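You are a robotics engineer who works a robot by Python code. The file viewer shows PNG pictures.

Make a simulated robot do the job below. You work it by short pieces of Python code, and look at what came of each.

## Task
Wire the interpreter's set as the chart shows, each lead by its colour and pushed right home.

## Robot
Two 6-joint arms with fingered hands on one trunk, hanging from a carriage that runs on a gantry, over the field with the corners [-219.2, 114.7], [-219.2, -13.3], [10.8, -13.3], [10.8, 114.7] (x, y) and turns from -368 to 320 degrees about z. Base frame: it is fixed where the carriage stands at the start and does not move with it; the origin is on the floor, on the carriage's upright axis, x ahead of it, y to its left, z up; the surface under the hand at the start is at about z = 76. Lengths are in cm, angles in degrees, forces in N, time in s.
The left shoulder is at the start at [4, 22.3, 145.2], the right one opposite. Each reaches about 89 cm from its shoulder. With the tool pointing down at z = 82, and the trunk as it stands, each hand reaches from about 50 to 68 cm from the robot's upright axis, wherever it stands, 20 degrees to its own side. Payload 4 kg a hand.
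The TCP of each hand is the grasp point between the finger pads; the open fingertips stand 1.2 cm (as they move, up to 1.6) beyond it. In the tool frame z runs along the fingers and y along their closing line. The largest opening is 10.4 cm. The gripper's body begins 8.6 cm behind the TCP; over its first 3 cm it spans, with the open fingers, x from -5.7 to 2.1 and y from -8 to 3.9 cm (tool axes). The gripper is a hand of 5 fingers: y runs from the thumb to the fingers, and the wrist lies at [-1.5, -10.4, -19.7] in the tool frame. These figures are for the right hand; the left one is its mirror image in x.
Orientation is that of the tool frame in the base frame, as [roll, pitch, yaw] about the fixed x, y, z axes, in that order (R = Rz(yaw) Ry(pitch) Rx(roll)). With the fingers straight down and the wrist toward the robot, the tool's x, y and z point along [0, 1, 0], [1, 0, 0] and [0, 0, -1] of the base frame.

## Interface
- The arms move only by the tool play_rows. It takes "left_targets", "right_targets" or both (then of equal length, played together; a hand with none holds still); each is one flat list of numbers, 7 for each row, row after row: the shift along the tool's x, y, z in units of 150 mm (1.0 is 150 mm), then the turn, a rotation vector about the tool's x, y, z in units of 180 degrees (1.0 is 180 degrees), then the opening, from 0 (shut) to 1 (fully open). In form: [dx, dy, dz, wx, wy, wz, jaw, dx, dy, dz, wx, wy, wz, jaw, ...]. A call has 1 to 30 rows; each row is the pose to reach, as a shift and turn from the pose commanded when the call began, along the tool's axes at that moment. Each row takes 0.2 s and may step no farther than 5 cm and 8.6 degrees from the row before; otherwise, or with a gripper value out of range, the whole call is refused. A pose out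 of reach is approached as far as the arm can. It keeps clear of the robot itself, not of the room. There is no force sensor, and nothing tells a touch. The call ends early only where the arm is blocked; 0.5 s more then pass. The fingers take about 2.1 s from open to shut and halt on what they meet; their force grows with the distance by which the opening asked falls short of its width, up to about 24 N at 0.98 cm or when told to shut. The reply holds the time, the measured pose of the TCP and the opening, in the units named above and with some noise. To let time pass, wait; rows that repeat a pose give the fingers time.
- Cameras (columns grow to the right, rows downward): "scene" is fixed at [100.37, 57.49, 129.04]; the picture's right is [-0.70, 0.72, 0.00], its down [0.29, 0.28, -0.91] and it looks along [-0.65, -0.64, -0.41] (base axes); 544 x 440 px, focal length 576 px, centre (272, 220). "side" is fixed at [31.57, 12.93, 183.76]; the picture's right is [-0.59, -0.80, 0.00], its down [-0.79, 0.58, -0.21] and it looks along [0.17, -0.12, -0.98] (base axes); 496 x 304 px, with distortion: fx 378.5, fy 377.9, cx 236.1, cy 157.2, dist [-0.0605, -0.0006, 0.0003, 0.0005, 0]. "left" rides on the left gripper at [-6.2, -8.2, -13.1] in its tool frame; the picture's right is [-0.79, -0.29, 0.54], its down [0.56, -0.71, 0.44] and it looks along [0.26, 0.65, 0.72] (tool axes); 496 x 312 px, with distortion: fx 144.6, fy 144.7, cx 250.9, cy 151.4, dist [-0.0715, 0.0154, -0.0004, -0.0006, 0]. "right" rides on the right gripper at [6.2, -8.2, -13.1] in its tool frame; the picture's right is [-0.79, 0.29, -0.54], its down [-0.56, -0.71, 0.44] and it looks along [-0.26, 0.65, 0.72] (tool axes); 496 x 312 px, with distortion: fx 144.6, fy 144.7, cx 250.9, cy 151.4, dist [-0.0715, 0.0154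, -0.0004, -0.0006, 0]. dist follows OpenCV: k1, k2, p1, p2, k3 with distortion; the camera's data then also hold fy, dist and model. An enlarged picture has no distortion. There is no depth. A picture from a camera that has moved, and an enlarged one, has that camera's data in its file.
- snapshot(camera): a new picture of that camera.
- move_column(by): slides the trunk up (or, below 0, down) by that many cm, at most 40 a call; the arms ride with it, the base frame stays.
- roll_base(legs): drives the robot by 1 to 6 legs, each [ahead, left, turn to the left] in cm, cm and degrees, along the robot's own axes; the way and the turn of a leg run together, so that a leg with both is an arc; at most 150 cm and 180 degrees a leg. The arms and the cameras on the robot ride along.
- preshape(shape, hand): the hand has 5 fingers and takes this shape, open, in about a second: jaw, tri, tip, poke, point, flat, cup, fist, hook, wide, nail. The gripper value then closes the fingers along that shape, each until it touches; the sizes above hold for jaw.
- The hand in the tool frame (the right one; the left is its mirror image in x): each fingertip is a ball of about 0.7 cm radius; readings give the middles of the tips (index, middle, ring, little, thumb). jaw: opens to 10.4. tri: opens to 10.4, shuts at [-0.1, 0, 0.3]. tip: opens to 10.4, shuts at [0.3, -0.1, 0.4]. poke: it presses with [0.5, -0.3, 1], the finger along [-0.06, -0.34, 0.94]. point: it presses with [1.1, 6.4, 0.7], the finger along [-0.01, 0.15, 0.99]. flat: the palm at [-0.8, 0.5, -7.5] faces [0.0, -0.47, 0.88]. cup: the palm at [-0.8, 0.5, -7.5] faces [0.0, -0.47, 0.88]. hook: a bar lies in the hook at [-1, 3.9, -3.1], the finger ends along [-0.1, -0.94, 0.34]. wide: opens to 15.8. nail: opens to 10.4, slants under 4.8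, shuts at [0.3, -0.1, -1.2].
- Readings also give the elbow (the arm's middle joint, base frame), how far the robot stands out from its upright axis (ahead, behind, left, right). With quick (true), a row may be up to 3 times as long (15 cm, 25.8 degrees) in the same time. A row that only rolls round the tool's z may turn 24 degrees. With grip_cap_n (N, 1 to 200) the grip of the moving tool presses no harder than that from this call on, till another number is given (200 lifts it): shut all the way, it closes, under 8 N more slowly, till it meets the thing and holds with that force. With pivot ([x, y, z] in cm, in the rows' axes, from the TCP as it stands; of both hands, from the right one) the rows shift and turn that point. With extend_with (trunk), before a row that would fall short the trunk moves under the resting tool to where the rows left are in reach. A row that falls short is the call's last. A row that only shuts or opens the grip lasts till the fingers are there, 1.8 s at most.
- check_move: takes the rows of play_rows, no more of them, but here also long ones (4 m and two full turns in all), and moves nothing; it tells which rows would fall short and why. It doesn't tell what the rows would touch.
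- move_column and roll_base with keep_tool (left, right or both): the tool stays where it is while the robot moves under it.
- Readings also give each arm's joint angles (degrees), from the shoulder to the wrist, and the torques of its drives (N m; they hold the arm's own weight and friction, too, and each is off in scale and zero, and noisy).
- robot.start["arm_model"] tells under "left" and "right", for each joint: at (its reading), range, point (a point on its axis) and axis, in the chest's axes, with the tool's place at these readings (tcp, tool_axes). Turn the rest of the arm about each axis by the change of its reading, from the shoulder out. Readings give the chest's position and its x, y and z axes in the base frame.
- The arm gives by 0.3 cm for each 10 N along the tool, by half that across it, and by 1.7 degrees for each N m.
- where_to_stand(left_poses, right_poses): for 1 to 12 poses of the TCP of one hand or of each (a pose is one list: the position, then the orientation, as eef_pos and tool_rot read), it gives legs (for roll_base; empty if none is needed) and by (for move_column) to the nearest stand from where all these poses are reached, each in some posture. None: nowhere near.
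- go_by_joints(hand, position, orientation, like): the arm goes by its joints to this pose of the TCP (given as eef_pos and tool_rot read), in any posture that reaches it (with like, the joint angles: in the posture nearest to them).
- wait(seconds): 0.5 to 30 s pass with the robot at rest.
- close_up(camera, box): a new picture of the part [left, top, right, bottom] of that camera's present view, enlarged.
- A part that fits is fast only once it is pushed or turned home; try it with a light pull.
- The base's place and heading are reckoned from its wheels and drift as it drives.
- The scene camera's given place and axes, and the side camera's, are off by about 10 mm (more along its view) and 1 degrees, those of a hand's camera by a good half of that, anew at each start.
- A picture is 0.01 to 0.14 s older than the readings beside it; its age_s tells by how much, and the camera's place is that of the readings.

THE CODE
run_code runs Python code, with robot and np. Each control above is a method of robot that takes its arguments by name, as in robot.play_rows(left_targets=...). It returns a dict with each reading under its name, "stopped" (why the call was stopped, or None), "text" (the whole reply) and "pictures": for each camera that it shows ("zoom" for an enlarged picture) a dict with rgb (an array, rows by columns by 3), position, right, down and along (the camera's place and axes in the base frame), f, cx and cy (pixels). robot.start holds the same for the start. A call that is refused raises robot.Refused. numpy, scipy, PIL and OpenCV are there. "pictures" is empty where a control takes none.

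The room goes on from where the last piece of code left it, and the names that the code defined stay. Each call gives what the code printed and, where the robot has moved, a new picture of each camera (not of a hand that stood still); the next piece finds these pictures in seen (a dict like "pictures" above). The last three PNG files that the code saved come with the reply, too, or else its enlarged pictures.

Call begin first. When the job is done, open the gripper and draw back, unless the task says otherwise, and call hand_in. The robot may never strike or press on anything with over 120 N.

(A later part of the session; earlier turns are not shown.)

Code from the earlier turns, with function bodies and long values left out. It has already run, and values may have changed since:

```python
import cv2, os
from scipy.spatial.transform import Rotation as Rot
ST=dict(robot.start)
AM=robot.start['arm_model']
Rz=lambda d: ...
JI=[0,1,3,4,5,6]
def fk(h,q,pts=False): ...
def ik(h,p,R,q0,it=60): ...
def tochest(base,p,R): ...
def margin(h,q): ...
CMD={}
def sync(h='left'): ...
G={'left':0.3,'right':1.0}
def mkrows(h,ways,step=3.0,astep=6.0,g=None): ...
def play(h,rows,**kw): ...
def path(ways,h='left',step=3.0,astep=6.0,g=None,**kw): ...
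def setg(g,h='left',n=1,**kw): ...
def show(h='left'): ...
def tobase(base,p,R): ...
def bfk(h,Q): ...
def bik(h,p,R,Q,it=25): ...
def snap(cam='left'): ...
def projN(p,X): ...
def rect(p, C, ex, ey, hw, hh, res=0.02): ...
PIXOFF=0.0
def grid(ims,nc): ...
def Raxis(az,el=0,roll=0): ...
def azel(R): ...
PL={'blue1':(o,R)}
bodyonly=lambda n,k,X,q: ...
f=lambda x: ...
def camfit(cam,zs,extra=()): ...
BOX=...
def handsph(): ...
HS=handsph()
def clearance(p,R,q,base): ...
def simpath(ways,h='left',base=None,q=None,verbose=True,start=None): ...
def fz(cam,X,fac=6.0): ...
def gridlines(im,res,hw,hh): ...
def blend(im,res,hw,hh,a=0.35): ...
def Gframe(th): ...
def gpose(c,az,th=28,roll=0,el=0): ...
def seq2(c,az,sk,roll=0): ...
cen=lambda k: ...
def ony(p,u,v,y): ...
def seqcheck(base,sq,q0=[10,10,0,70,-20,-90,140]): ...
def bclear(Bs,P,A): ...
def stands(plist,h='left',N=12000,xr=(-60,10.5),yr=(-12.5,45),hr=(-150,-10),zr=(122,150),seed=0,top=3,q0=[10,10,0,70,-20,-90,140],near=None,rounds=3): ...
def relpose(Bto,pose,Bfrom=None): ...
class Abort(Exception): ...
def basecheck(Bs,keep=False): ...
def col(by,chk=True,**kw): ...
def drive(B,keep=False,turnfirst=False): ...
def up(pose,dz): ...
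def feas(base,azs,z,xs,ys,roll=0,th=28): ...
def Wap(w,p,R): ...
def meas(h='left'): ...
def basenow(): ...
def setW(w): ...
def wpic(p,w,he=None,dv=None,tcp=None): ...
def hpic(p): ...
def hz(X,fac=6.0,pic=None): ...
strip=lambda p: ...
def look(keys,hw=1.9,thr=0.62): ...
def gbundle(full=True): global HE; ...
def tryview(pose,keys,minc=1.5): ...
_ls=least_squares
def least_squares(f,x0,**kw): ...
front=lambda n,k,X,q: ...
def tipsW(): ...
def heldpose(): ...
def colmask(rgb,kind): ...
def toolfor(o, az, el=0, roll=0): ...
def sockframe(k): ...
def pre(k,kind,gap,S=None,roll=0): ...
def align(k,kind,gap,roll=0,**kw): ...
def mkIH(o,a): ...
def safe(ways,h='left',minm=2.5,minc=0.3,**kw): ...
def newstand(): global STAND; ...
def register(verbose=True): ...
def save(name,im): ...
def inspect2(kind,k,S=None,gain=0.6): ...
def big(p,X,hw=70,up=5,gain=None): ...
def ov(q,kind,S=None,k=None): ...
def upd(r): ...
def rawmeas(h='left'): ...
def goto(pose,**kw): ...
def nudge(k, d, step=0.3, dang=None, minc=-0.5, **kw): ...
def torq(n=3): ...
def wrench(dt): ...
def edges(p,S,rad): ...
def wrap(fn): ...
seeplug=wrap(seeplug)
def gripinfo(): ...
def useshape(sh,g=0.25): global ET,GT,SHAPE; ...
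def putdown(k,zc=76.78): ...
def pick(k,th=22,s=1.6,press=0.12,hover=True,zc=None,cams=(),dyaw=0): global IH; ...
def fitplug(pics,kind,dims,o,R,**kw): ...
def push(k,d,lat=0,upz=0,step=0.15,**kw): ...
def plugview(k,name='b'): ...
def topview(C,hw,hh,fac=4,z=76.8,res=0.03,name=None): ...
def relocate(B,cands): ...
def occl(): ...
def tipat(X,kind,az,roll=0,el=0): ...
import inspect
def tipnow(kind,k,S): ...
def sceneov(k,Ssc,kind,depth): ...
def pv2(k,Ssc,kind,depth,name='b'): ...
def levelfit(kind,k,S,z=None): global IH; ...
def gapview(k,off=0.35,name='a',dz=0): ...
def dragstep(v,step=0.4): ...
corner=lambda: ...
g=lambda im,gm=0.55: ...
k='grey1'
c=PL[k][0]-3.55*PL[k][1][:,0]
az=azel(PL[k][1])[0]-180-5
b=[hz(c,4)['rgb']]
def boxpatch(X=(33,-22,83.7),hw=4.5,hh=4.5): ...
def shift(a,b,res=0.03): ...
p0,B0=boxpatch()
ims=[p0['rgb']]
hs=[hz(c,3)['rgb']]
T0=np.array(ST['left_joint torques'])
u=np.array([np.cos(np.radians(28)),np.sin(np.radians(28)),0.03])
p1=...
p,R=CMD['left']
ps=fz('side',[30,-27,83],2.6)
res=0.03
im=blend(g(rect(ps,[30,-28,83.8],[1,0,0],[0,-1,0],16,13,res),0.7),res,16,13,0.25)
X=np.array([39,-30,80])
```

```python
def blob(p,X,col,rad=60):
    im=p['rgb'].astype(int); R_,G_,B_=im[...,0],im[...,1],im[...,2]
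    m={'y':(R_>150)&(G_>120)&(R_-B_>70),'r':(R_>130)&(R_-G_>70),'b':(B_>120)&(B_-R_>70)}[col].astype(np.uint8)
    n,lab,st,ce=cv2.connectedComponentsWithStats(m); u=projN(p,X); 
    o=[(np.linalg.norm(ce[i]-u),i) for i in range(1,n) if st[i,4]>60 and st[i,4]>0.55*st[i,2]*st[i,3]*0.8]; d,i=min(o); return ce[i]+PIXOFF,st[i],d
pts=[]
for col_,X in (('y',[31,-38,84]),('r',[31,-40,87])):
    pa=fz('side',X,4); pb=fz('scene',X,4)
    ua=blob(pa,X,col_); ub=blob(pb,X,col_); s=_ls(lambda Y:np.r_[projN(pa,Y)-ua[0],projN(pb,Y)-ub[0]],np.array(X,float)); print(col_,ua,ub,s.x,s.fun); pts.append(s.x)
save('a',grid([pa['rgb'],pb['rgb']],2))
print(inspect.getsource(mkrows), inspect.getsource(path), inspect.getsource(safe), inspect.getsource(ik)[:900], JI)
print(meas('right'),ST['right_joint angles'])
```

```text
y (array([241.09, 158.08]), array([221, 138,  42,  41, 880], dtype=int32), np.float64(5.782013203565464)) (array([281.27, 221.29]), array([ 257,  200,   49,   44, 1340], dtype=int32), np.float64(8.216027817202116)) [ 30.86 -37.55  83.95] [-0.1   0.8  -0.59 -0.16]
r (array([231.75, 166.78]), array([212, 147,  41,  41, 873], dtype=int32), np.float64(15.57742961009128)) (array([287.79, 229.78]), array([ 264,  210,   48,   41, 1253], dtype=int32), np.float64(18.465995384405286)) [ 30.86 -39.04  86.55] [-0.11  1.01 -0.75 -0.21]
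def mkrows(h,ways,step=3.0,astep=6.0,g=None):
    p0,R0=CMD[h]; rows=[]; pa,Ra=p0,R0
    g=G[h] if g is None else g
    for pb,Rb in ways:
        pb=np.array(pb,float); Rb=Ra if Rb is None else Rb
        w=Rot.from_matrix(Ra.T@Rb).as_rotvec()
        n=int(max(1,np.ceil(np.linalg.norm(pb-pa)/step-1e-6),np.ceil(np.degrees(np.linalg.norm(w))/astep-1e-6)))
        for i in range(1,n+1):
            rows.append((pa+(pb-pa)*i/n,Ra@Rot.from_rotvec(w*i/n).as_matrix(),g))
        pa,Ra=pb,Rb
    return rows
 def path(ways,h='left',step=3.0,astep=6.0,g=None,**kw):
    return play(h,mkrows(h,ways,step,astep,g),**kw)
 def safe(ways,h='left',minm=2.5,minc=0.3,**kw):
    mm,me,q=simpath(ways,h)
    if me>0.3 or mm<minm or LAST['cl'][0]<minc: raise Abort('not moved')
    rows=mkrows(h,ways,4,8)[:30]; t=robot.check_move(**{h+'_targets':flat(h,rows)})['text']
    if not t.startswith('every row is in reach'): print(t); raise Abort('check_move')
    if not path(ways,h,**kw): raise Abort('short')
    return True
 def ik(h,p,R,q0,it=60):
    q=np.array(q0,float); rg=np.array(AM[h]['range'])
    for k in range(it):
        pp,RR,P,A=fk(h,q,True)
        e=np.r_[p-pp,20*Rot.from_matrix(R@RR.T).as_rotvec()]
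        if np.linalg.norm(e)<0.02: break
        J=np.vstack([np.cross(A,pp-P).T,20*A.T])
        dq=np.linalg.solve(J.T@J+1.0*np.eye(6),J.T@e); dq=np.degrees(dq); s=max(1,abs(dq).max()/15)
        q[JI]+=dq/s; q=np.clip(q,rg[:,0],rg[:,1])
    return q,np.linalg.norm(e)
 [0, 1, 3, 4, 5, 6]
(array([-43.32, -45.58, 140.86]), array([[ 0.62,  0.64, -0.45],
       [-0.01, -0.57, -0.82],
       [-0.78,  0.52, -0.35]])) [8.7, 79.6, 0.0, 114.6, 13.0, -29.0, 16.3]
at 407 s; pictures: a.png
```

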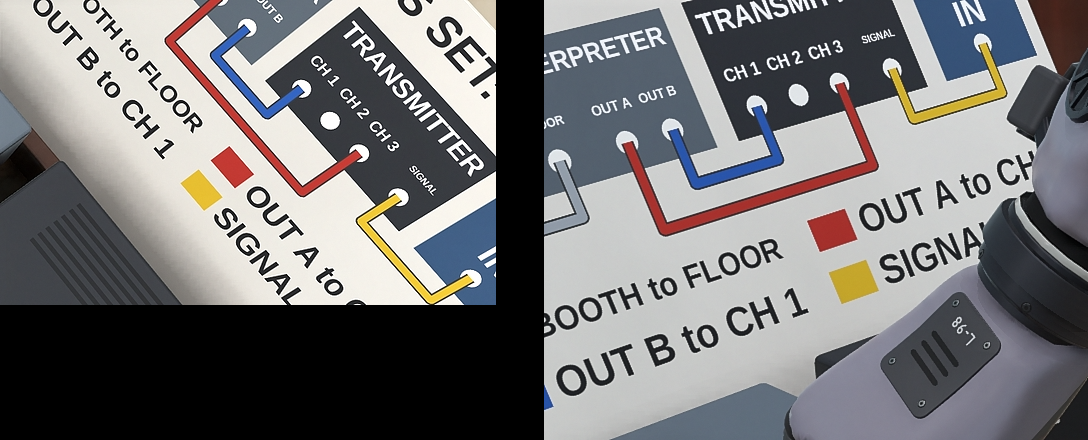

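```python
def armsph(h,q,base,p=None,R=None):
    f=fk(h,q,True); P=np.array([tobase(base,x,np.eye(3))[0] for x in f[2]]); ax=Rz(base[2])@f[3][3]
    if p is None: p,R=tobase(base,f[0],f[1])
    w=P[3]+ax*((P[4]-P[3])@ax); m=np.array([1 if h=='left' else -1,1,1])
    C=[(p+R@(np.array(s[:3])*m),s[3],s[4]) for s in HS]+[(P[2],6.5,'elbow'),(w,4.6,'wrist2')]+[(P[3]+(w-P[3])*t,4.5 if t<0.3 else 3.5,'fore') for t in(-0.2,0,0.25,0.5,0.75)]+[(P[1]+(P[2]-P[1])*t,6,'upper') for t in (0.25,0.5,0.75)]
    return C
def boxclear(C):
    return min((round(float(np.linalg.norm(np.maximum(0,np.maximum(np.array(lo)-c_,c_-np.array(hi))))-r_),1),n,k) for c_,r_,n in C for k,(lo,hi) in BOX.items())
def armgap(C,D): return min((round(float(np.linalg.norm(a-b)-ra-rb),1),na,nb) for a,ra,na in C for b,rb,nb in D)
def RG(yaw=0,tilt=0):  # right hand down, thumb toward the front
    return Rz(yaw)@Rot.from_euler('y',tilt,degrees=True).as_matrix()@np.array([[1,0,0],[0,-1,0],[0,0,-1.]])
print(AM['right']['range'])
b=np.array(basenow())
for B in (b,[8,14,-80,135],[9,12,-75,135],[9,16,-86,132]):
    ql,e=ik('left',*tochest(B,*gpose([53,-10,77],-160,15)),[-34,35,0,95,13,-26,55]); ql2,e2=ik('left',*tochest(B,*gpose([63,-6,77],-160,15)),ql)
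    for tl in (0,-15):
        for q0 in ([30,0,0,60,0,-60,0],[30,10,0,70,20,-80,-40]):
            q,er=ik('right',*tochest(B,np.array([34.5,-25.15,81.2]),RG(0,tl)),q0,150); C=armsph('right',q,B)
            print(np.round(B),tl,np.round(q[JI]),round(er,2),round(margin('right',q)),boxclear(C),armgap(C,armsph('left',ql,B)),'L',round(margin('left',ql)),round(margin('left',ql2)),np.round(ql[5]),np.round(ql2[5]))
```

```text
[[-66.0, 170.0], [-23.0, 147.0], [0.0, 0.0], [2.0, 144.0], [-164.0, 164.0], [-115.0, 115.0], [-172.0, 172.0]]
[  4.  16. -86. 137.] 0 [ -3. -23.  57. -98. -45.  49.] 44.82 0 (-4.0, 'wrist', 'rad') (31.5, 'upper', 'upper') L 32 28 -26.0 -13.0
[  4.  16. -86. 137.] 0 [ -3. -23.  57. -98. -45.  49.] 44.82 0 (-4.0, 'wrist', 'rad') (31.5, 'upper', 'upper') L 32 28 -26.0 -13.0
[  4.  16. -86. 137.] -15 [ -7. -23.  70. -75. -36.  31.] 45.34 0 (-3.9, 'wrist', 'rad') (31.4, 'upper', 'upper') L 32 28 -26.0 -13.0
[  4.  16. -86. 137.] -15 [ -7. -23.  70. -75. -36.  31.] 45.34 0 (-3.9, 'wrist', 'rad') (31.4, 'upper', 'upper') L 32 28 -26.0 -13.0
[  8  14 -80 135] 0 [ -9. -23.  73. -93. -43.  39.] 41.0 0 (-4.3, 'wrist', 'rad') (30.3, 'upper', 'upper') L 34 29 -36.0 -21.0
[  8  14 -80 135] 0 [ -9. -23.  73. -93. -43.  39.] 41.0 0 (-4.3, 'wrist', 'rad') (30.3, 'upper', 'upper') L 34 29 -36.0 -21.0
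[  8  14 -80 135] -15 [-11. -23.  84. -68. -37.  19.] 41.87 0 (-3.9, 'wrist', 'rad') (30.3, 'upper', 'upper') L 34 29 -36.0 -21.0
[  8  14 -80 135] -15 [-11. -23.  84. -68. -37.  19.] 41.87 0 (-3.9, 'wrist', 'rad') (30.3, 'upper', 'upper') L 34 29 -36.0 -21.0
[  9  12 -75 135] 0 [-11. -23.  76. -92. -43.  42.] 37.35 0 (-3.9, 'wrist', 'rad') (29.5, 'upper', 'upper') L 34 33 -40.0 -27.0
[  9  12 -75 135] 0 [-11. -23.  76. -92. -43.  42.] 37.35 0 (-3.9, 'wrist', 'rad') (29.5, 'upper', 'upper') L 34 33 -40.0 -27.0
[  9  12 -75 135] -15 [-13. -23.  86. -66. -36.  23.] 37.53 0 (-3.9, 'wrist', 'rad') (29.4, 'elbow', 'upper') L 34 33 -40.0 -27.0
[  9  12 -75 135] -15 [-13. -23.  86. -66. -36.  23.] 37.53 0 (-3.9, 'wrist', 'rad') (29.4, 'elbow', 'upper') L 34 33 -40.0 -27.0
[  9  16 -86 132] 0 [-12. -23.  81. -97. -42.  20.] 49.16 0 (-3.9, 'wrist', 'rad') (31.5, 'upper', 'upper') L 26 15 -35.0 -12.0
[  9  16 -86 132] 0 [-12. -23.  81. -97. -42.  20.] 49.16 0 (-3.9, 'wrist', 'rad') (31.5, 'upper', 'upper') L 26 15 -35.0 -12.0
[  9  16 -86 132] -15 [-11. -23.  94. -78. -42.  -4.] 55.03 0 (-3.3, 'wrist2', 'rad') (31.5, 'upper', 'upper') L 26 15 -35.0 -12.0
[  9  16 -86 132] -15 [-11. -23.  94. -78. -42.  -4.] 55.03 0 (-3.3, 'wrist2', 'rad') (31.5, 'upper', 'upper') L 26 15 -35.0 -12.0
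at 407 s; pictures: none, as the robot has not moved
```

```python
BOX['chart']=([5,-60,70],[60,-36,88]); BOX['chart2']=([5,-60,70],[60,-39.8,96]); BOX['chart3']=([5,-60,70],[60,-44,107])
def score(Bs,h,plist,q0):
    Q=np.tile(np.array(q0,float),(len(Bs),1)); sc=np.full(len(Bs),999.); Qs=[]
    BR=Rot.from_euler('z',Bs[:,2:3],degrees=True).as_matrix().transpose(0,2,1)
    for p,R in plist:
        Q,err,mg,sv,P=bik(h,np.einsum('nij,nj->ni',BR,np.array(p,float)-Bs[:,[0,1,3]]),BR@R,Q)
        cl=bclear(Bs,P,bfk(h,Q)[3]); sh=np.minimum(80-Q[:,1],Q[:,1]+14)*2
        sc=np.minimum(sc,np.where(err<0.2,np.minimum(np.minimum(np.minimum(mg,sh),sv*5),cl*4),-err)); Qs.append(Q.copy())
    return sc,Qs
rng=np.random.default_rng(1); lo=np.array([-25,-12.5,-70,120]); hi=np.array([10.5,25,20,150]); Bs=rng.uniform(lo,hi,(5000,4))
sl,Ql=score(Bs,'left',[gpose([53,-10,77],-160,15),gpose([63,-6,77.5],-160,15)],[0,20,0,80,30,-60,0])
k_=sl>12; Bs=Bs[k_]; sl=sl[k_]; Ql=[x[k_] for x in Ql]; print(len(Bs))
for yaw,q0 in ((0,[10,0,0,80,-30,-70,-60]),(180,[10,10,0,70,20,-80,80])):
    for tl in (0,-15,15):
        R_=Rot.from_euler('y',tl,degrees=True).as_matrix()@RG(yaw)
        sr,Qr=score(Bs,'right',[([34.5,-25.15,81.2],R_),([34.5,-25.15,90],R_)],q0); s=np.minimum(sl,sr)
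        for i in np.argsort(-s)[:2]: print(yaw,tl,np.round(Bs[i]),round(sl[i]),round(sr[i]),np.round(Qr[0][i][JI]),np.round(Ql[0][i][JI]))
```

```text
788
0 0 [  9.  25. -66. 145.] 13 -14 [ 42. -23.   2. -90. -38. 113.] [  8.   3.  62.  15. -35.   6.]
0 0 [ -7.  25. -50. 124.] 14 -16 [ 43. -23.  35. -58. -70.  74.] [ 34.   4.  64.  21. -66.  -5.]
0 -15 [  9.  25. -66. 145.] 13 -12 [ 24. -23.  22. -79. -26.  99.] [  8.   3.  62.  15. -35.   6.]
0 -15 [  3.  23. -61. 141.] 16 -15 [ 24. -23.  28. -73. -34.  94.] [ 14.   6.  62.  22. -42.  -2.]
0 15 [ -7.  25. -50. 124.] 14 -14 [ 67. -23.   2. -57. -70.  88.] [ 34.   4.  64.  21. -66.  -5.]
0 15 [  3.  23. -61. 141.] 16 -17 [ 57. -23.   2. -80. -53. 111.] [ 14.   6.  62.  22. -42.  -2.]
180 0 [ 10.  13. -63. 146.] 17 -19 [ 35. -23.  27.   4. -90. 172.] [ -8.   7.  76.  23. -34.   1.]
180 0 [ 10.  13. -65. 143.] 19 -20 [ 42. -23.  22.   3. -88. 172.] [-11.   9.  85.  20. -38.   6.]
180 -15 [ 10.  13. -63. 146.] 17 -16 [ 41. -22.  18.  15. -77. 172.] [ -8.   7.  76.  23. -34.   1.]
180 -15 [  9.  25. -66. 145.] 13 -16 [ 54. -17.   2.  19. -77. 172.] [  8.   3.  62.  15. -35.   6.]
180 15 [ 10.  13. -65. 143.] 19 -22 [ 38. -23.  27.  -5. -97. 172.] [-11.   9.  85.  20. -38.   6.]
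180 15 [ 10.  18. -67. 131.] 20 -22 [  50.  -23.   26.   -1. -111.  172.] [-10.  10. 105.  14. -59.  18.]
at 407 s; pictures: none, as the robot has not moved
```

```python
rng=np.random.default_rng(1); lo=np.array([-30,-12.5,-70,115]); hi=np.array([10.5,35,20,152]); Bs=rng.uniform(lo,hi,(12000,4))
sl,Ql=score(Bs,'left',[gpose([53,-10,77],-160,15),gpose([61,-7,77.5],-160,15)],[0,20,0,80,30,-60,0])
k_=sl>6; Bs=Bs[k_]; sl=sl[k_]; Ql=[x[k_] for x in Ql]; print(len(Bs),Bs.min(0),Bs.max(0))
rel=np.array([34.5,-25.15])-Bs[:,:2]; ang=np.degrees(np.arctan2(rel[:,1],rel[:,0]))-Bs[:,2]; o=np.argsort(ang)[:400]; print(ang[o[[0,-1]]])
Bs=Bs[o]; sl=sl[o]; Ql=[x[o] for x in Ql]
for yaw in (0,180):
  for tl in (0,-20):
    for tx in (0,15,-15):
        R_=Rot.from_euler('yx',[tl,tx],degrees=True).as_matrix()@RG(yaw); best=(-999,)
        for q0 in ([20,0,0,70,0,-70,-140],[20,0,0,70,0,-70,-50],[20,0,0,70,0,-70,50],[20,0,0,70,0,-70,140]):
            sr,Qr=score(Bs,'right',[([34.5,-25.15,81.2],R_)],q0); s=np.minimum(sl,sr); i=np.argmax(s)
            if s[i]>best[0]: best=(s[i],np.round(Bs[i]),round(sl[i]),round(sr[i]),np.round(Qr[0][i][JI]),np.round(Ql[0][i][JI]))
        print(yaw,tl,tx,*best[1:])
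```

```text
1865 [-22.63 -12.5  -70.   115.03] [ 10.5   34.97 -13.32 151.92]
[-13.96   0.66]
0 0 0 [  9.  15. -50. 148.] 7 0 [ 12. -23.  37. -77. -46.  95.] [ 10.  -3.  55.  22. -33. -16.]
0 0 15 [ -4.  34. -53. 118.] 7 0 [ 73. -21.   2. -27. -65.  66.] [ 42.  -3.  60.  12. -69.   3.]
0 0 -15 [  7.  28. -58. 139.] 6 0 [ 25. -23.  29. -91. -46. 100.] [ 18.  -4.  60.  10. -44.   2.]
0 -20 0 [  9.   6. -50. 150.] 14 0 [  -4.  -23.   45. -101.  -27.  128.] [  1.   4.  62.  36. -34. -24.]
0 -20 15 [  1.  35. -58. 117.] 8 0 [ 45. -23.  57. -21. -75.  53.] [ 32.  -2.  78.   9. -75.   9.]
0 -20 -15 [  4.   5. -37. 146.] 9 0 [  -5.  -23.   48. -114.  -43.  142.] [ 14.  -1.  55.  31. -44. -32.]
180 0 0 [  2.   5. -32. 142.] 6 4 [  24.  -12.   55.   22.  -96. -116.] [ 17.  -4.  58.  27. -51. -31.]
180 0 15 [  1.  -3. -26. 140.] 10 9 [  19.   -9.   63.   40. -102. -110.] [ 14.  -0.  66.  31. -59. -36.]
180 0 -15 [ -8.  12. -42. 131.] 16 0 [  59.  -23.   12.    9.  -81. -113.] [ 26.   6.  66.  29. -63. -17.]
180 -20 0 [ -4.  21. -44. 130.] 7 8 [  53.   -8.   27.   35.  -90. -136.] [ 30.  -3.  60.  19. -59. -12.]
180 -20 15 [  2.  -5. -25. 137.] 10 9 [   2.   -9.   92.   47.  -97. -113.] [ 11.   0.  78.  30. -67. -33.]
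180 -20 -15 [ -6.  27. -45. 120.] 6 3 [  56.  -12.   41.   22.  -97. -131.] [ 40.  -4.  60.  15. -68.  -6.]
at 407 s; pictures: none, as the robot has not moved
```

```python
goto(gpose([56.5,-8.5,81],-156,15),minc=1.5)
pic=hz([53,-11,77],2.2)
res=0.02; im=blend(rect(pic,[52,-12,77.4],[1,0,0],[0,-1,0],10,8,res),res,10,8,0.25); save('a',im)
PL['grey2']=(np.array([54.8,-9.5,76.96]),Raxis(18))
ims=seeplug('grey2',['scene'],offs=3.,sp=(.4,.4,.03),sr=(1,1,5)); save('b',grid(ims,2))
```

```text
sim: margin 19.6 err 0.01 q [-43.  47.  99.   7. -23.  77.] clear (6.7, 'hand', 'table')
sim: margin 23.1 err 0.0 q [-43.  47.  99.   7. -23.  77.] clear (6.7, 'hand', 'table')
fit score 118 [87, 61] | grey2 [54.78 -9.34 76.97] (21.3, -0.6) moved [-0.02  0.16  0.01]
at 409 s; pictures: scene, left, side, a.png, b.png
```

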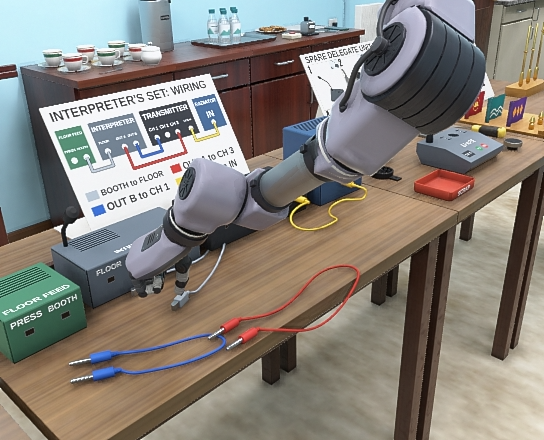

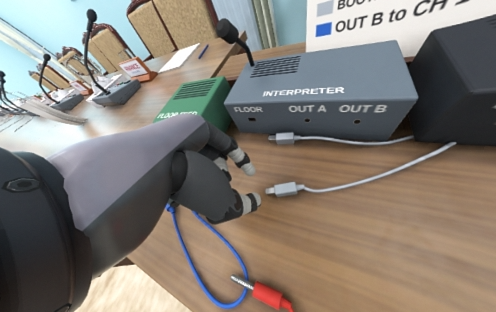

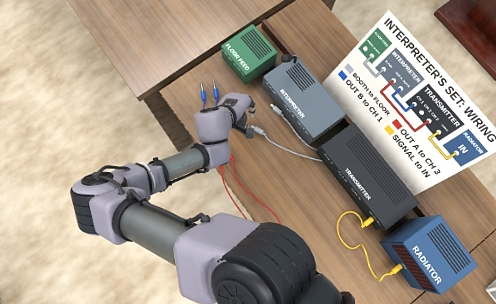

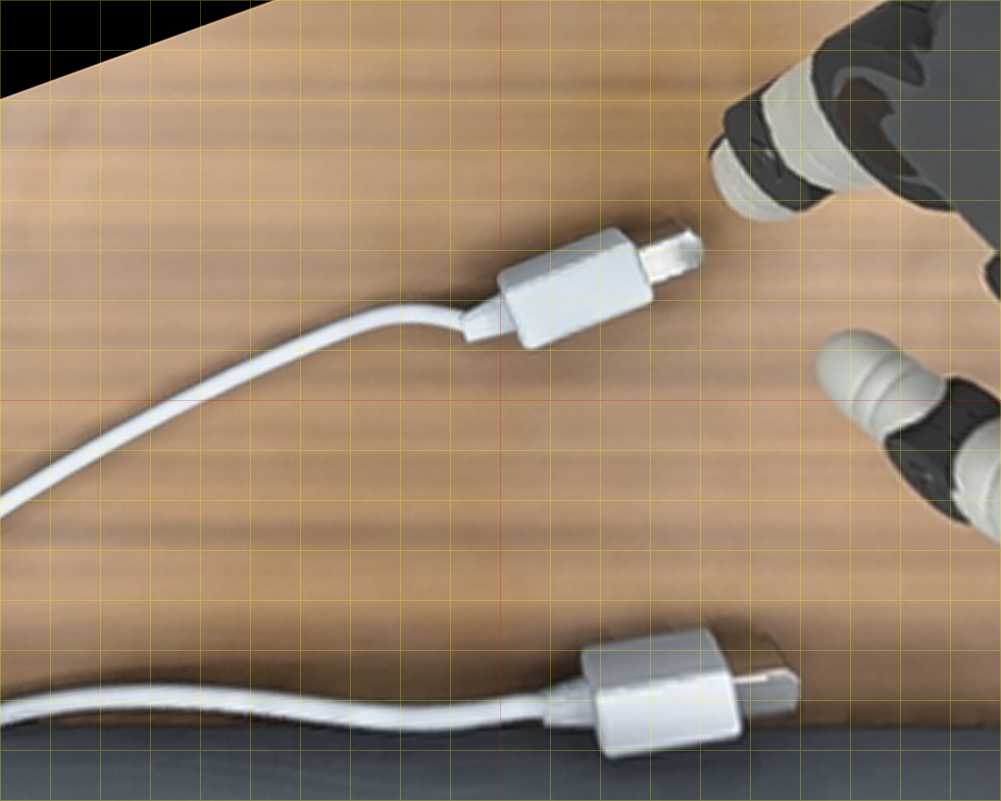

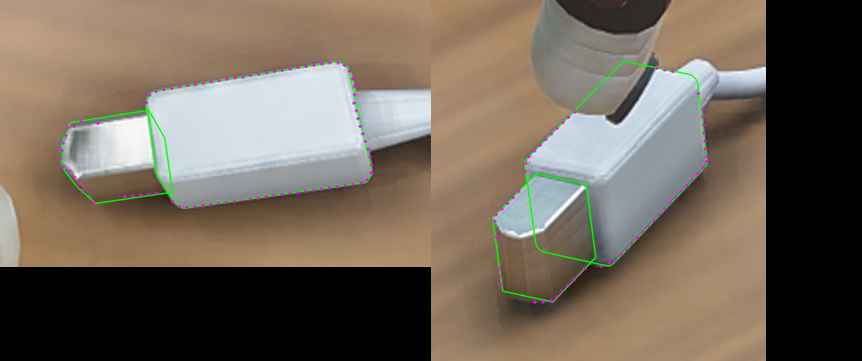

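```python
k='grey2'; c=PL[k][0]-3.3*PL[k][1][:,0]; c[2]=77.05; az=azel(PL[k][1])[0]-180+4
setg(0.14,n=2,grip_cap_n=200)
goto(gpose(c+[0,0,2.2],az,15),minc=1.0); print(tipsW(),c)
safe([gpose(c,az,15)],step=0.5,minc=1.0); snap(); print(tipsW(), meas()[0]-CMD['left'][0])
b=[hz(c,4)['rgb']]
setg(0.0,n=3,grip_cap_n=5); snap(); print(ST['left_finger_gap'],tipsW(),np.linalg.norm(np.diff(tipsW(),axis=0)))
b.append(hz(c,4)['rgb']); b.append(fz('scene',c)['rgb'])
save('b',grid(b,2))
```

```text
sim: margin 26.8 err 0.0 q [-36.  35. 101.   6. -32.  66.] clear (5.0, 'hand', 'table')
sim: margin 30.1 err 0.0 q [-36.  35. 101.   6. -32.  66.] clear (5.0, 'hand', 'table')
[[ 52.42 -11.83  79.32]
 [ 51.12  -9.24  79.37]] [ 51.7  -10.54  77.05]
sim: margin 32.8 err 0.0 q [-33.  32.  96.   6. -30.  62.] clear (2.8, 'hand', 'table')
[[ 52.47 -11.92  77.  ]
 [ 51.18  -9.33  77.04]] [ 0.11 -0.11 -0.07]
0.32 [[ 52.09 -11.5   76.97]
 [ 51.62  -9.82  77.05]] 1.7458522274236135
at 414 s; pictures: scene, left, side, b.png
```

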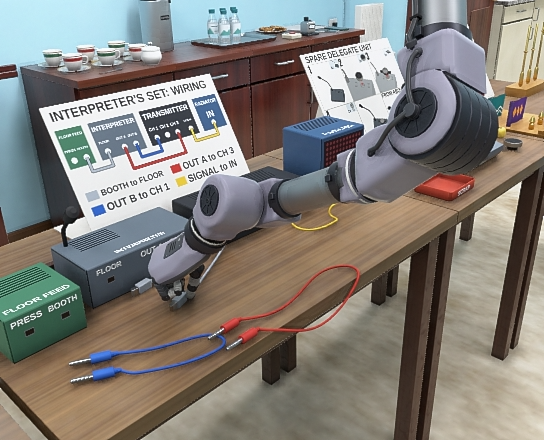

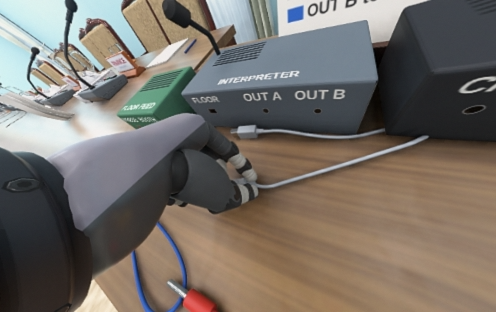

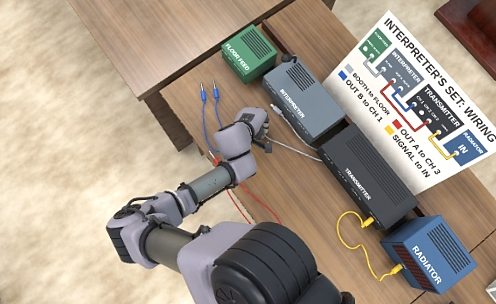

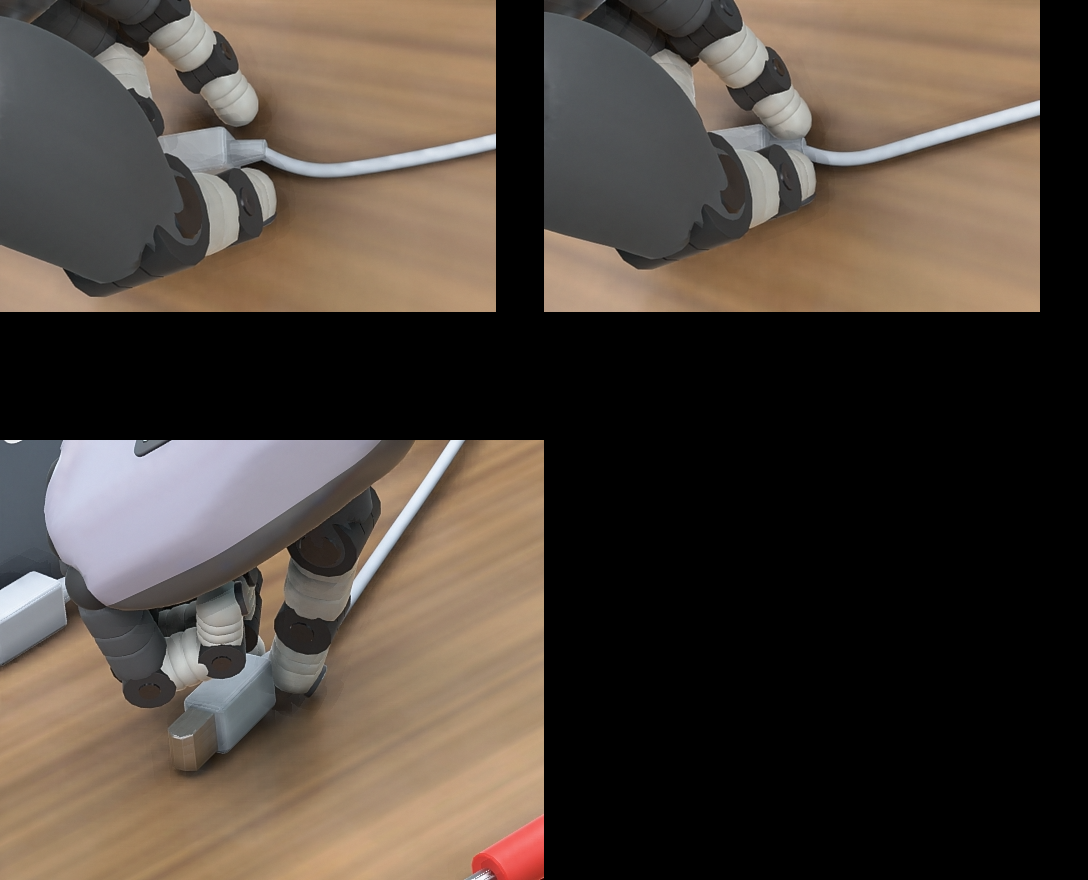

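```python
setg(0.0,n=2,grip_cap_n=8)
p0,B0=boxpatch(); ims=[p0['rgb']]; snap(); T0=np.array(ST['left_joint torques']); P00=meas()[0]
def pull(u,n,st=0.4,Fmax=25):
    for i in range(n):
        p,R=CMD['left']; play('left',[(p+u*st*j/2,R,G['left']) for j in (1,2)]); snap(); p1,_=meas()
        F=wrench(np.array(ST['left_joint torques'])-T0)[0]; td=np.linalg.norm(np.diff(tipsW(),axis=0))
        ps,B1=boxpatch(); s,q=shift(B0,B1)
        print('went',round((p1-P00)@u,2),'lag',round((p1-CMD['left'][0])@u,2),'F',F,'tips',ST['left_fingertips'][0],ST['left_fingertips'][4],round(td,2),'box',s)
        if np.linalg.norm(F[:2])>Fmax or np.linalg.norm(s)>0.3 or td>2.1: break
    return ps
u=np.array([np.cos(np.radians(29)),np.sin(np.radians(29)),0.02])
ps=pull(u,6); ims.append(ps['rgb']); c1=tipsW().mean(0); ims+=[hz(c1,4)['rgb'],fz('scene',c1)['rgb']]
save('a',grid(ims,2))
```

```text
went 0.35 lag -0.04 F [ 1.91 -3.35 -5.97] tips [-0.65, 0.8, 0.4] [0.03, -0.8, 0.24] 1.75 box [0. 0.]
went 0.46 lag -0.33 F [ 4.69  1.51 -1.08] tips [-0.58, 0.81, 0.37] [-0.14, -0.8, 0.34] 1.67 box [0. 0.]
went 0.53 lag -0.66 F [ 7.09  3.93 -0.26] tips [-0.58, 0.81, 0.37] [-0.14, -0.8, 0.34] 1.67 box [0. 0.]
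went 0.73 lag -0.86 F [12.8   9.1   3.28] tips [-0.58, 0.81, 0.37] [-0.19, -0.82, 0.24] 1.68 box [0. 0.]
went 1.08 lag -0.91 F [14.38 12.6   7.91] tips [-0.58, 0.81, 0.37] [-0.15, -0.89, 0.31] 1.75 box [0.06 0.03]
went 1.5 lag -0.89 F [15.99 13.5   9.49] tips [-0.58, 0.81, 0.37] [-0.31, -0.9, 0.25] 1.74 box [0.36 0.12]
at 420 s; pictures: scene, left, side, a.png
```

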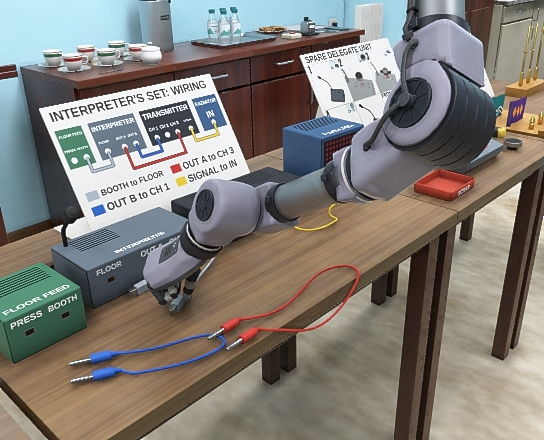

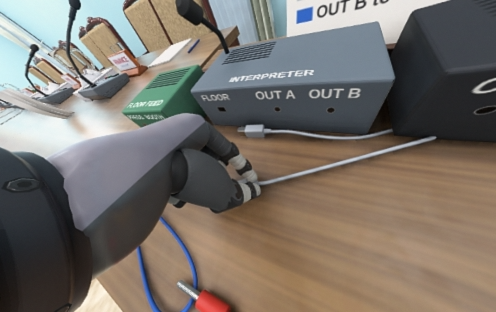

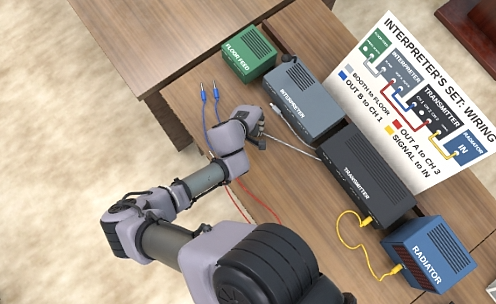

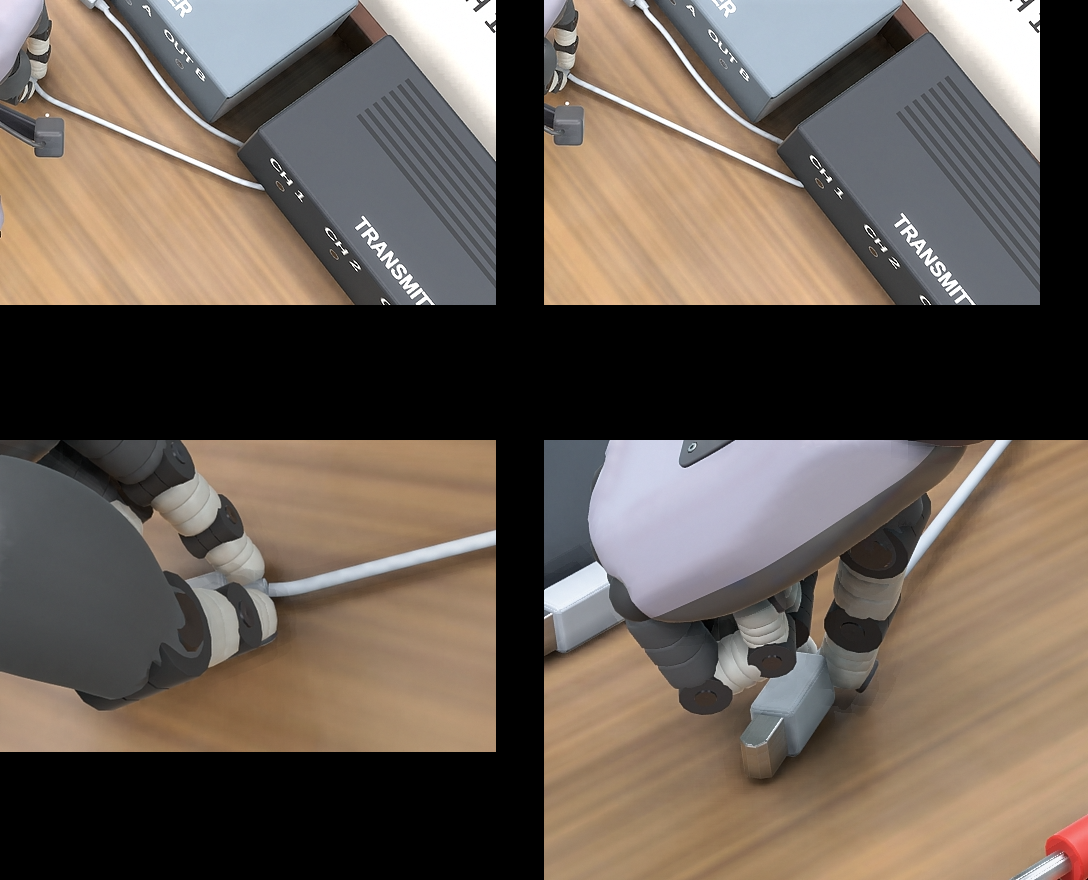

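```python
p,R=CMD['left']; play('left',[(p-u*0.4*j,R,0.0) for j in (1,2,3)]); snap(); print(wrench(np.array(ST['left_joint torques'])-T0)[0])
setg(0.16,n=2,grip_cap_n=200); p,R=CMD['left']; safe([(p+[0,0,2.5],R)],step=0.6,minc=1)
goto(gpose([57,-8,81.5],-151,15),minc=1.5)
PL['grey2']=(np.array([55.6,-8.5,76.96]),Raxis(29))
pic=hz([53,-11,77],2.2)
res=0.02; im=blend(rect(pic,[52,-12,77.4],[1,0,0],[0,-1,0],10,8,res),res,10,8,0.25); save('a',im)
print('box',shift(B0,boxpatch()[1]))
```

```text
[4.76 3.76 2.15]
sim: margin 28.3 err 0.0 q [-38.  38. 101.   6. -30.  69.] clear (5.3, 'hand', 'table')
sim: margin 21.0 err 0.01 q [-45.  48.  99.  -0. -24.  88.] clear (6.3, 'hand', 'table')
sim: margin 21.0 err 0.01 q [-45.  48.  99.  -0. -24.  88.] clear (7.2, 'hand', 'table')
box (array([0.36, 0.15]), 0.97)
at 425 s; pictures: scene, left, side, a.png
```

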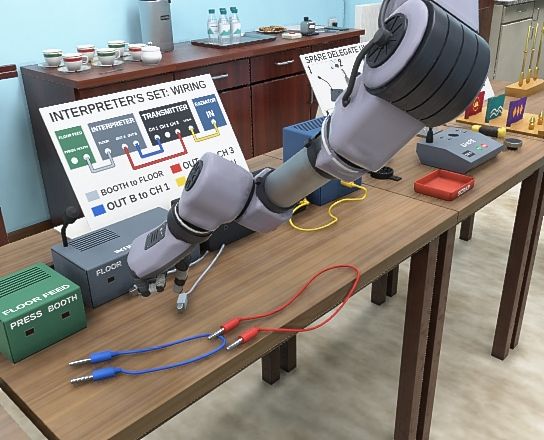

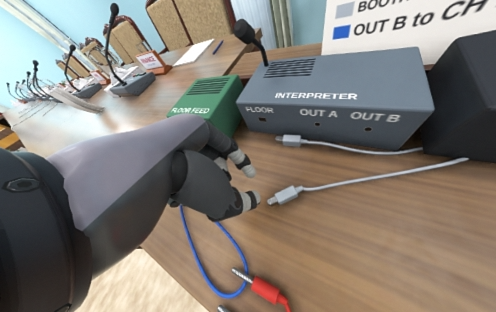

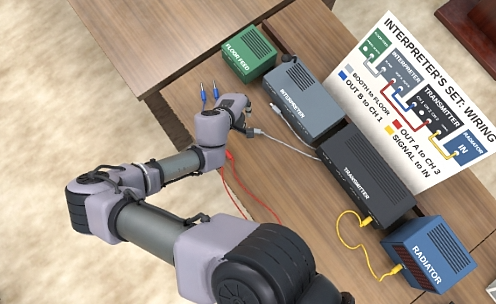

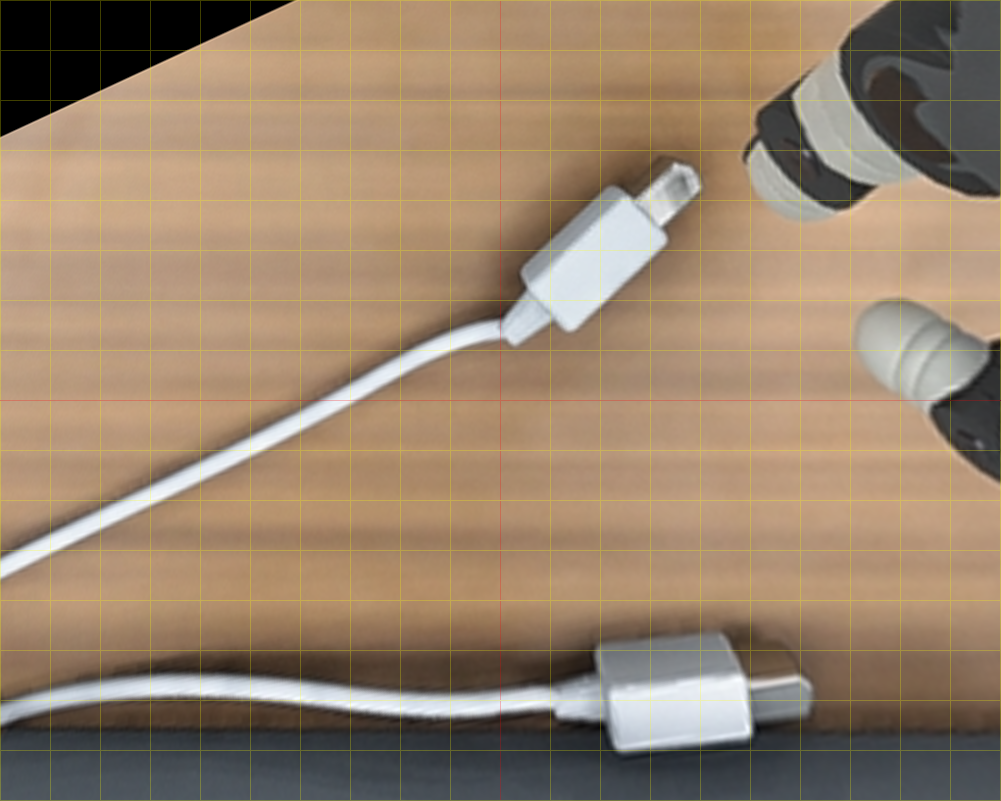

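```python
import time; t0=time.time()
rng=np.random.default_rng(2); lo=np.array([-12,-12.5,-50,122]); hi=np.array([10.5,20,-10,152]); Bs0=rng.uniform(lo,hi,(2500,4))
def RG2(tl,tx): return Rot.from_euler('yx',[tl,tx],degrees=True).as_matrix()@RG(180)
Ls={}
for th,ro in ((15,0),(15,12),(25,12),(5,12)):
    Ls[th,ro]=score(Bs0,'left',[gpose([52.6,-10,77],-151,th,ro),gpose([61,-6,77.5],-151,th,ro)],[10,5,0,70,30,-60,-30])
Rs={}
for tl in (-25,-12,0):
    for tx in (0,10,20):
        Rs[tl,tx]=score(Bs0,'right',[([35,-25.1,81.2],RG2(tl,tx)),([35,-25.1,87],RG2(tl,tx))],[20,0,0,70,30,-90,-110])
out=[]
for a,(sl,Ql) in Ls.items():
    for b_,(sr,Qr) in Rs.items():
        s=np.minimum(sl,sr); i=np.argmax(s); out.append((round(s[i],1),a,b_,np.round(Bs0[i]).tolist(),np.round(Ql[0][i][JI]).tolist(),np.round(Qr[0][i][JI]).tolist()))
for o in sorted(out,reverse=True)[:14]: print(o)
print(time.time()-t0); print(RG2(-12,10))
```

```text
(np.float64(12.7), (25, 12), (-25, 10), [10.0, -6.0, -24.0, 146.0], [3.0, 3.0, 64.0, 59.0, -48.0, -50.0], [-9.0, -5.0, 87.0, 49.0, -81.0, -131.0])
(np.float64(11.7), (25, 12), (-12, 10), [10.0, 5.0, -37.0, 147.0], [2.0, 2.0, 63.0, 57.0, -36.0, -41.0], [18.0, -6.0, 53.0, 38.0, -92.0, -133.0])
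(np.float64(11.2), (15, 12), (-25, 10), [10.0, -3.0, -31.0, 149.0], [-4.0, 1.0, 68.0, 54.0, -33.0, -49.0], [-2.0, -6.0, 74.0, 47.0, -82.0, -138.0])
(np.float64(11.1), (25, 12), (-25, 0), [9.0, 9.0, -41.0, 148.0], [6.0, 1.0, 57.0, 58.0, -32.0, -41.0], [16.0, -7.0, 57.0, 37.0, -83.0, -146.0])
(np.float64(9.9), (15, 12), (-12, 10), [-7.0, 6.0, -30.0, 135.0], [21.0, 0.0, 61.0, 37.0, -46.0, -29.0], [35.0, -8.0, 49.0, 41.0, -95.0, -118.0])
(np.float64(9.6), (5, 12), (-25, 10), [4.0, 0.0, -34.0, 150.0], [5.0, -0.0, 56.0, 48.0, -21.0, -50.0], [18.0, -7.0, 46.0, 47.0, -77.0, -144.0])
(np.float64(9.1), (15, 12), (0, 10), [8.0, -1.0, -29.0, 149.0], [4.0, -1.0, 60.0, 52.0, -33.0, -51.0], [18.0, -8.0, 49.0, 34.0, -90.0, -122.0])
(np.float64(8.9), (15, 0), (-25, 10), [5.0, -0.0, -34.0, 147.0], [6.0, -1.0, 63.0, 28.0, -40.0, -25.0], [10.0, -7.0, 63.0, 45.0, -84.0, -138.0])
(np.float64(8.6), (25, 12), (-12, 0), [6.0, 2.0, -28.0, 143.0], [8.0, -1.0, 65.0, 50.0, -47.0, -39.0], [5.0, -8.0, 82.0, 30.0, -94.0, -120.0])
(np.float64(8.5), (15, 12), (-25, 0), [-11.0, 14.0, -35.0, 128.0], [30.0, -1.0, 61.0, 29.0, -50.0, -17.0], [42.0, -9.0, 52.0, 37.0, -94.0, -125.0])
(np.float64(8.1), (25, 12), (0, 10), [10.0, 5.0, -37.0, 147.0], [2.0, 2.0, 63.0, 57.0, -36.0, -41.0], [28.0, -9.0, 35.0, 31.0, -91.0, -129.0])
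(np.float64(7.7), (5, 12), (-12, 10), [-7.0, 2.0, -28.0, 139.0], [18.0, -2.0, 60.0, 32.0, -37.0, -36.0], [31.0, -9.0, 49.0, 40.0, -90.0, -119.0])
(np.float64(7.6), (15, 0), (-12, 10), [7.0, 2.0, -36.0, 151.0], [8.0, -2.0, 53.0, 31.0, -33.0, -28.0], [28.0, -9.0, 29.0, 39.0, -78.0, -140.0])
(np.float64(7.5), (25, 12), (0, 0), [9.0, 4.0, -30.0, 146.0], [6.0, -2.0, 62.0, 52.0, -42.0, -42.0], [12.0, -9.0, 67.0, 24.0, -96.0, -118.0])
7.8603057861328125
[[-0.98  0.    0.21]
 [ 0.04  0.98  0.17]
 [-0.2   0.17 -0.96]]
at 425 s; pictures: none, as the robot has not moved
```

```python
rng=np.random.default_rng(3); lo=np.array([0,-10,-50,138]); hi=np.array([10,18,-20,152]); Bs0=rng.uniform(lo,hi,(3000,4))
sl,Ql=score(Bs0,'left',[gpose([52.6,-10,77],-146,22,12),gpose([61,-6,77.5],-151,22,12),gpose([55,-9,82],-146,22,12)],[10,5,0,70,30,-60,-30])
sr,Qr=score(Bs0,'right',[([35,-25.1,80.8],RG2(-25,2)),([35,-25.1,87],RG2(-25,2))],[20,0,0,70,30,-90,-110])
s=np.minimum(sl,sr)
for i in np.argsort(-s)[:6]: print(np.round(Bs0[i]),round(sl[i]),round(sr[i]),np.round(Ql[0][i][JI]),np.round(Qr[0][i][JI]),np.round(Qr[1][i][JI]),armgap(armsph('right',Qr[0][i],Bs0[i]),armsph('left',Ql[0][i],Bs0[i])),boxclear(armsph('right',Qr[0][i],Bs0[i])))
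i=np.argmax(s); B2=Bs0[i].copy(); QR=Qr[1][i].copy(); QL=Ql[2][i].copy()
p,R=CMD['left']; safe([(p+[0,0,3],R)],minc=1.5); col(B2[3]-basenow()[3],False)
drive(B2); newstand(); show()
```

```text
[  4.   8. -39. 146.] 10 11 [  8.   0.  59.  47. -31. -31.] [  20.   -7.   53.   39.  -83. -142.] [  15.   -9.   73.   37.  -94. -133.] (18.0, 'hand', 'cam') (-1.0, 'thumb', 'trans')
[  2.   8. -36. 143.] 10 10 [ 10.   0.  63.  43. -36. -27.] [  18.   -7.   62.   38.  -86. -136.] [  15.   -9.   79.   37.  -97. -128.] (18.0, 'hand', 'cam') (-1.0, 'thumb', 'trans')
[  1.   7. -35. 143.] 10 11 [ 11.  -0.  61.  44. -36. -28.] [  18.   -7.   63.   39.  -86. -135.] [  14.   -8.   79.   37.  -96. -127.] (18.0, 'hand', 'cam') (-1.0, 'thumb', 'trans')
[  4.  12. -43. 146.] 10 11 [  9.  -0.  57.  45. -27. -26.] [  32.   -7.   33.   39.  -79. -149.] [  23.   -8.   62.   37.  -94. -138.] (18.0, 'hand', 'cam') (-1.0, 'thumb', 'trans')
[  9.   9. -44. 149.] 10 11 [  2.  -0.  60.  50. -23. -31.] [  23.   -7.   43.   38.  -80. -151.] [  15.   -9.   67.   36.  -93. -141.] (18.0, 'hand', 'cam') (-1.0, 'thumb', 'trans')
[  6.   9. -40. 147.] 10 12 [  6.  -0.  59.  48. -28. -31.] [  20.   -7.   51.   39.  -82. -145.] [  14.   -8.   72.   37.  -94. -136.] (18.0, 'hand', 'cam') (-1.0, 'thumb', 'trans')
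sim: margin 13.3 err 0.01 q [-53.  58. 103. -10. -24. 108.] clear (9.1, 'hand', 'interp')
basecheck (5.5, 'hand', 'mic') 999
base [  4.03   8.26 -38.8  145.9 ]
left pos [57.83 31.21 93.43] rpy [-176.9, 14.7, 91.2] dcmd [0. 0. 0.] gap 1.68 q [-52.3, 57.6, 0.0, 102.5, -9.7, -23.8, 107.5] chest [  4.03   8.26 -38.8  145.9 ]
at 431 s; pictures: scene, right, left, side
```

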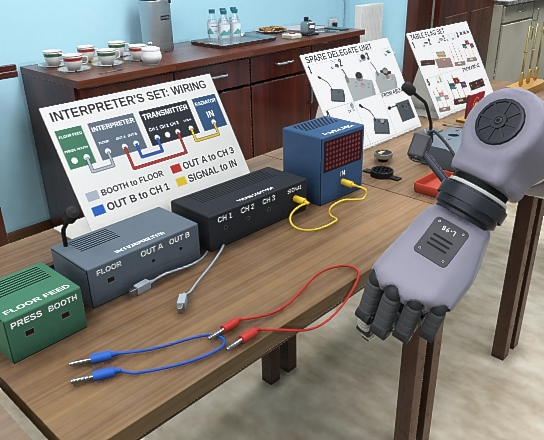

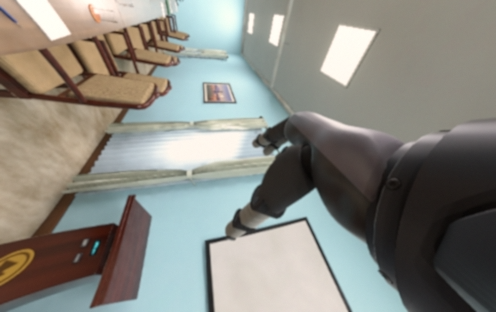

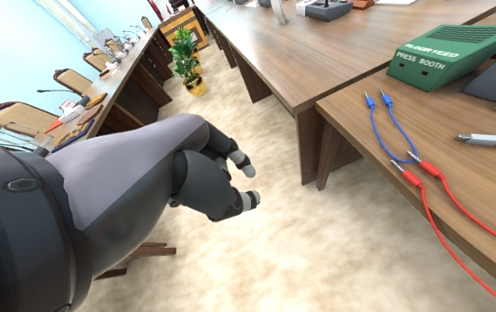

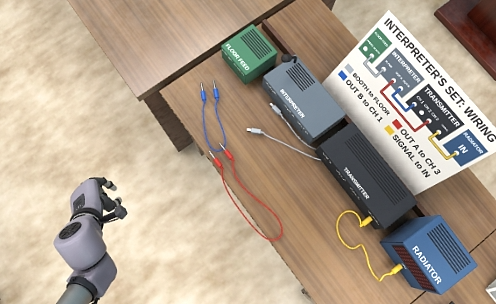

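```python
safe([gpose([60,12,90],-115,18),gpose([58,-3,86],-125,20)],minc=2)
DET=[]
for c,az,ro in (([58,-3,86],-125,0),([62,-6,82],-130,0),([57,-7,82],-146,12)):
    safe([gpose(c,az,22,ro)],minc=1.5); look(['PRESS','BOOTH','FLOOR','OUTA','OUTB'])
register(); sync('left'); sync('right'); show()
def jpath(h,q1,n=24,base=None):
    base=base or basenow(); q0=np.array(ST[h+'_joint angles'],float); W=[]; cl=(99,); o='left' if h=='right' else 'right'; D=armsph(o,np.array(ST[o+'_joint angles'],float),base); ag=(99,)
    for t in np.linspace(0,1,n+1)[1:]:
        q=q0+(np.array(q1)-q0)*t; W.append(tobase(base,*fk(h,q))); C=armsph(h,q,base); cl=min(cl,boxclear(C)); ag=min(ag,armgap(C,D))
    print('jpath',cl,ag,[np.round(w[0]).tolist() for w in W[::4]],np.round(W[-1][0])); return W
for zt in (90,95,100):
    q,e=ik('right',*tochest(basenow(),np.array([35,-25.1,zt]),RG2(-25,2)),QR); print(zt,np.round(q[JI]),round(e,2)); W=jpath('right',q)
```

```text
sim: margin 12.7 err 0.01 q [  1.   3.  84.  10. -48.  21.] clear (11.1, 'hand', 'table')
sim: margin 13.6 err 0.0 q [  1.   4.  84.  13. -48.  21.] clear (10.9, 'hand', 'table')
PRESS 0.71 BOOTH 0.79 FLOOR 0.88 OUTA 0.9 OUTB 0.88 
sim: margin 13.9 err 0.0 q [ 14.   4.  62.  22. -40.   9.] clear (6.9, 'hand', 'table')
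PRESS 0.77 BOOTH 0.84 FLOOR 0.84 OUTA 0.89 OUTB 0.9 
sim: margin 14.6 err 0.0 q [  7.   6.  70.  45. -38. -22.] clear (6.9, 'hand', 'table')
PRESS 0.08 BOOTH 0.17 FLOOR 0.85 OUTA 0.87 OUTB 0.89 
W [ 0.08 -0.05  0.03  0.02] rms px 1.7195475595628642 n 13
left pos [57.34 -6.69 82.21] rpy [172.5, 23.9, 44.6] dcmd [0. 0. 0.] gap 1.68 q [6.2, 5.7, 0.0, 70.4, 44.4, -38.5, -21.1] chest [  4.11   8.22 -38.81 145.91]
90 [  14.   -9.   79.   36.  -99. -130.] 0.0
jpath (-3.9, 'wrist', 'chart3') (22.1, 'hand', 'cam') [[16.0, -70.0, 147.0], [13.0, -74.0, 134.0], [12.0, -73.0, 120.0], [15.0, -66.0, 106.0], [21.0, -54.0, 96.0], [29.0, -38.0, 90.0]] [ 35. -25.  90.]
95 [  13.  -11.   90.   36. -106. -124.] 0.0
jpath (-1.8, 'thumb', 'chart3') (22.5, 'hand', 'cam') [[16.0, -70.0, 147.0], [13.0, -73.0, 135.0], [13.0, -71.0, 121.0], [17.0, -64.0, 108.0], [23.0, -52.0, 99.0], [30.0, -37.0, 94.0]] [ 35. -25.  95.]
100 [  14.  -12.   98.   37. -114. -119.] 0.01
jpath (-1.7, 'thumb', 'chart3') (23.9, 'hand', 'cam') [[16.0, -70.0, 147.0], [14.0, -72.0, 135.0], [14.0, -70.0, 122.0], [18.0, -62.0, 110.0], [24.0, -50.0, 102.0], [30.0, -36.0, 99.0]] [ 35. -25. 100.]
at 437 s; pictures: scene, left, side, 1484_zoom.png, 1485_zoom.png, 1486_zoom.png
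```

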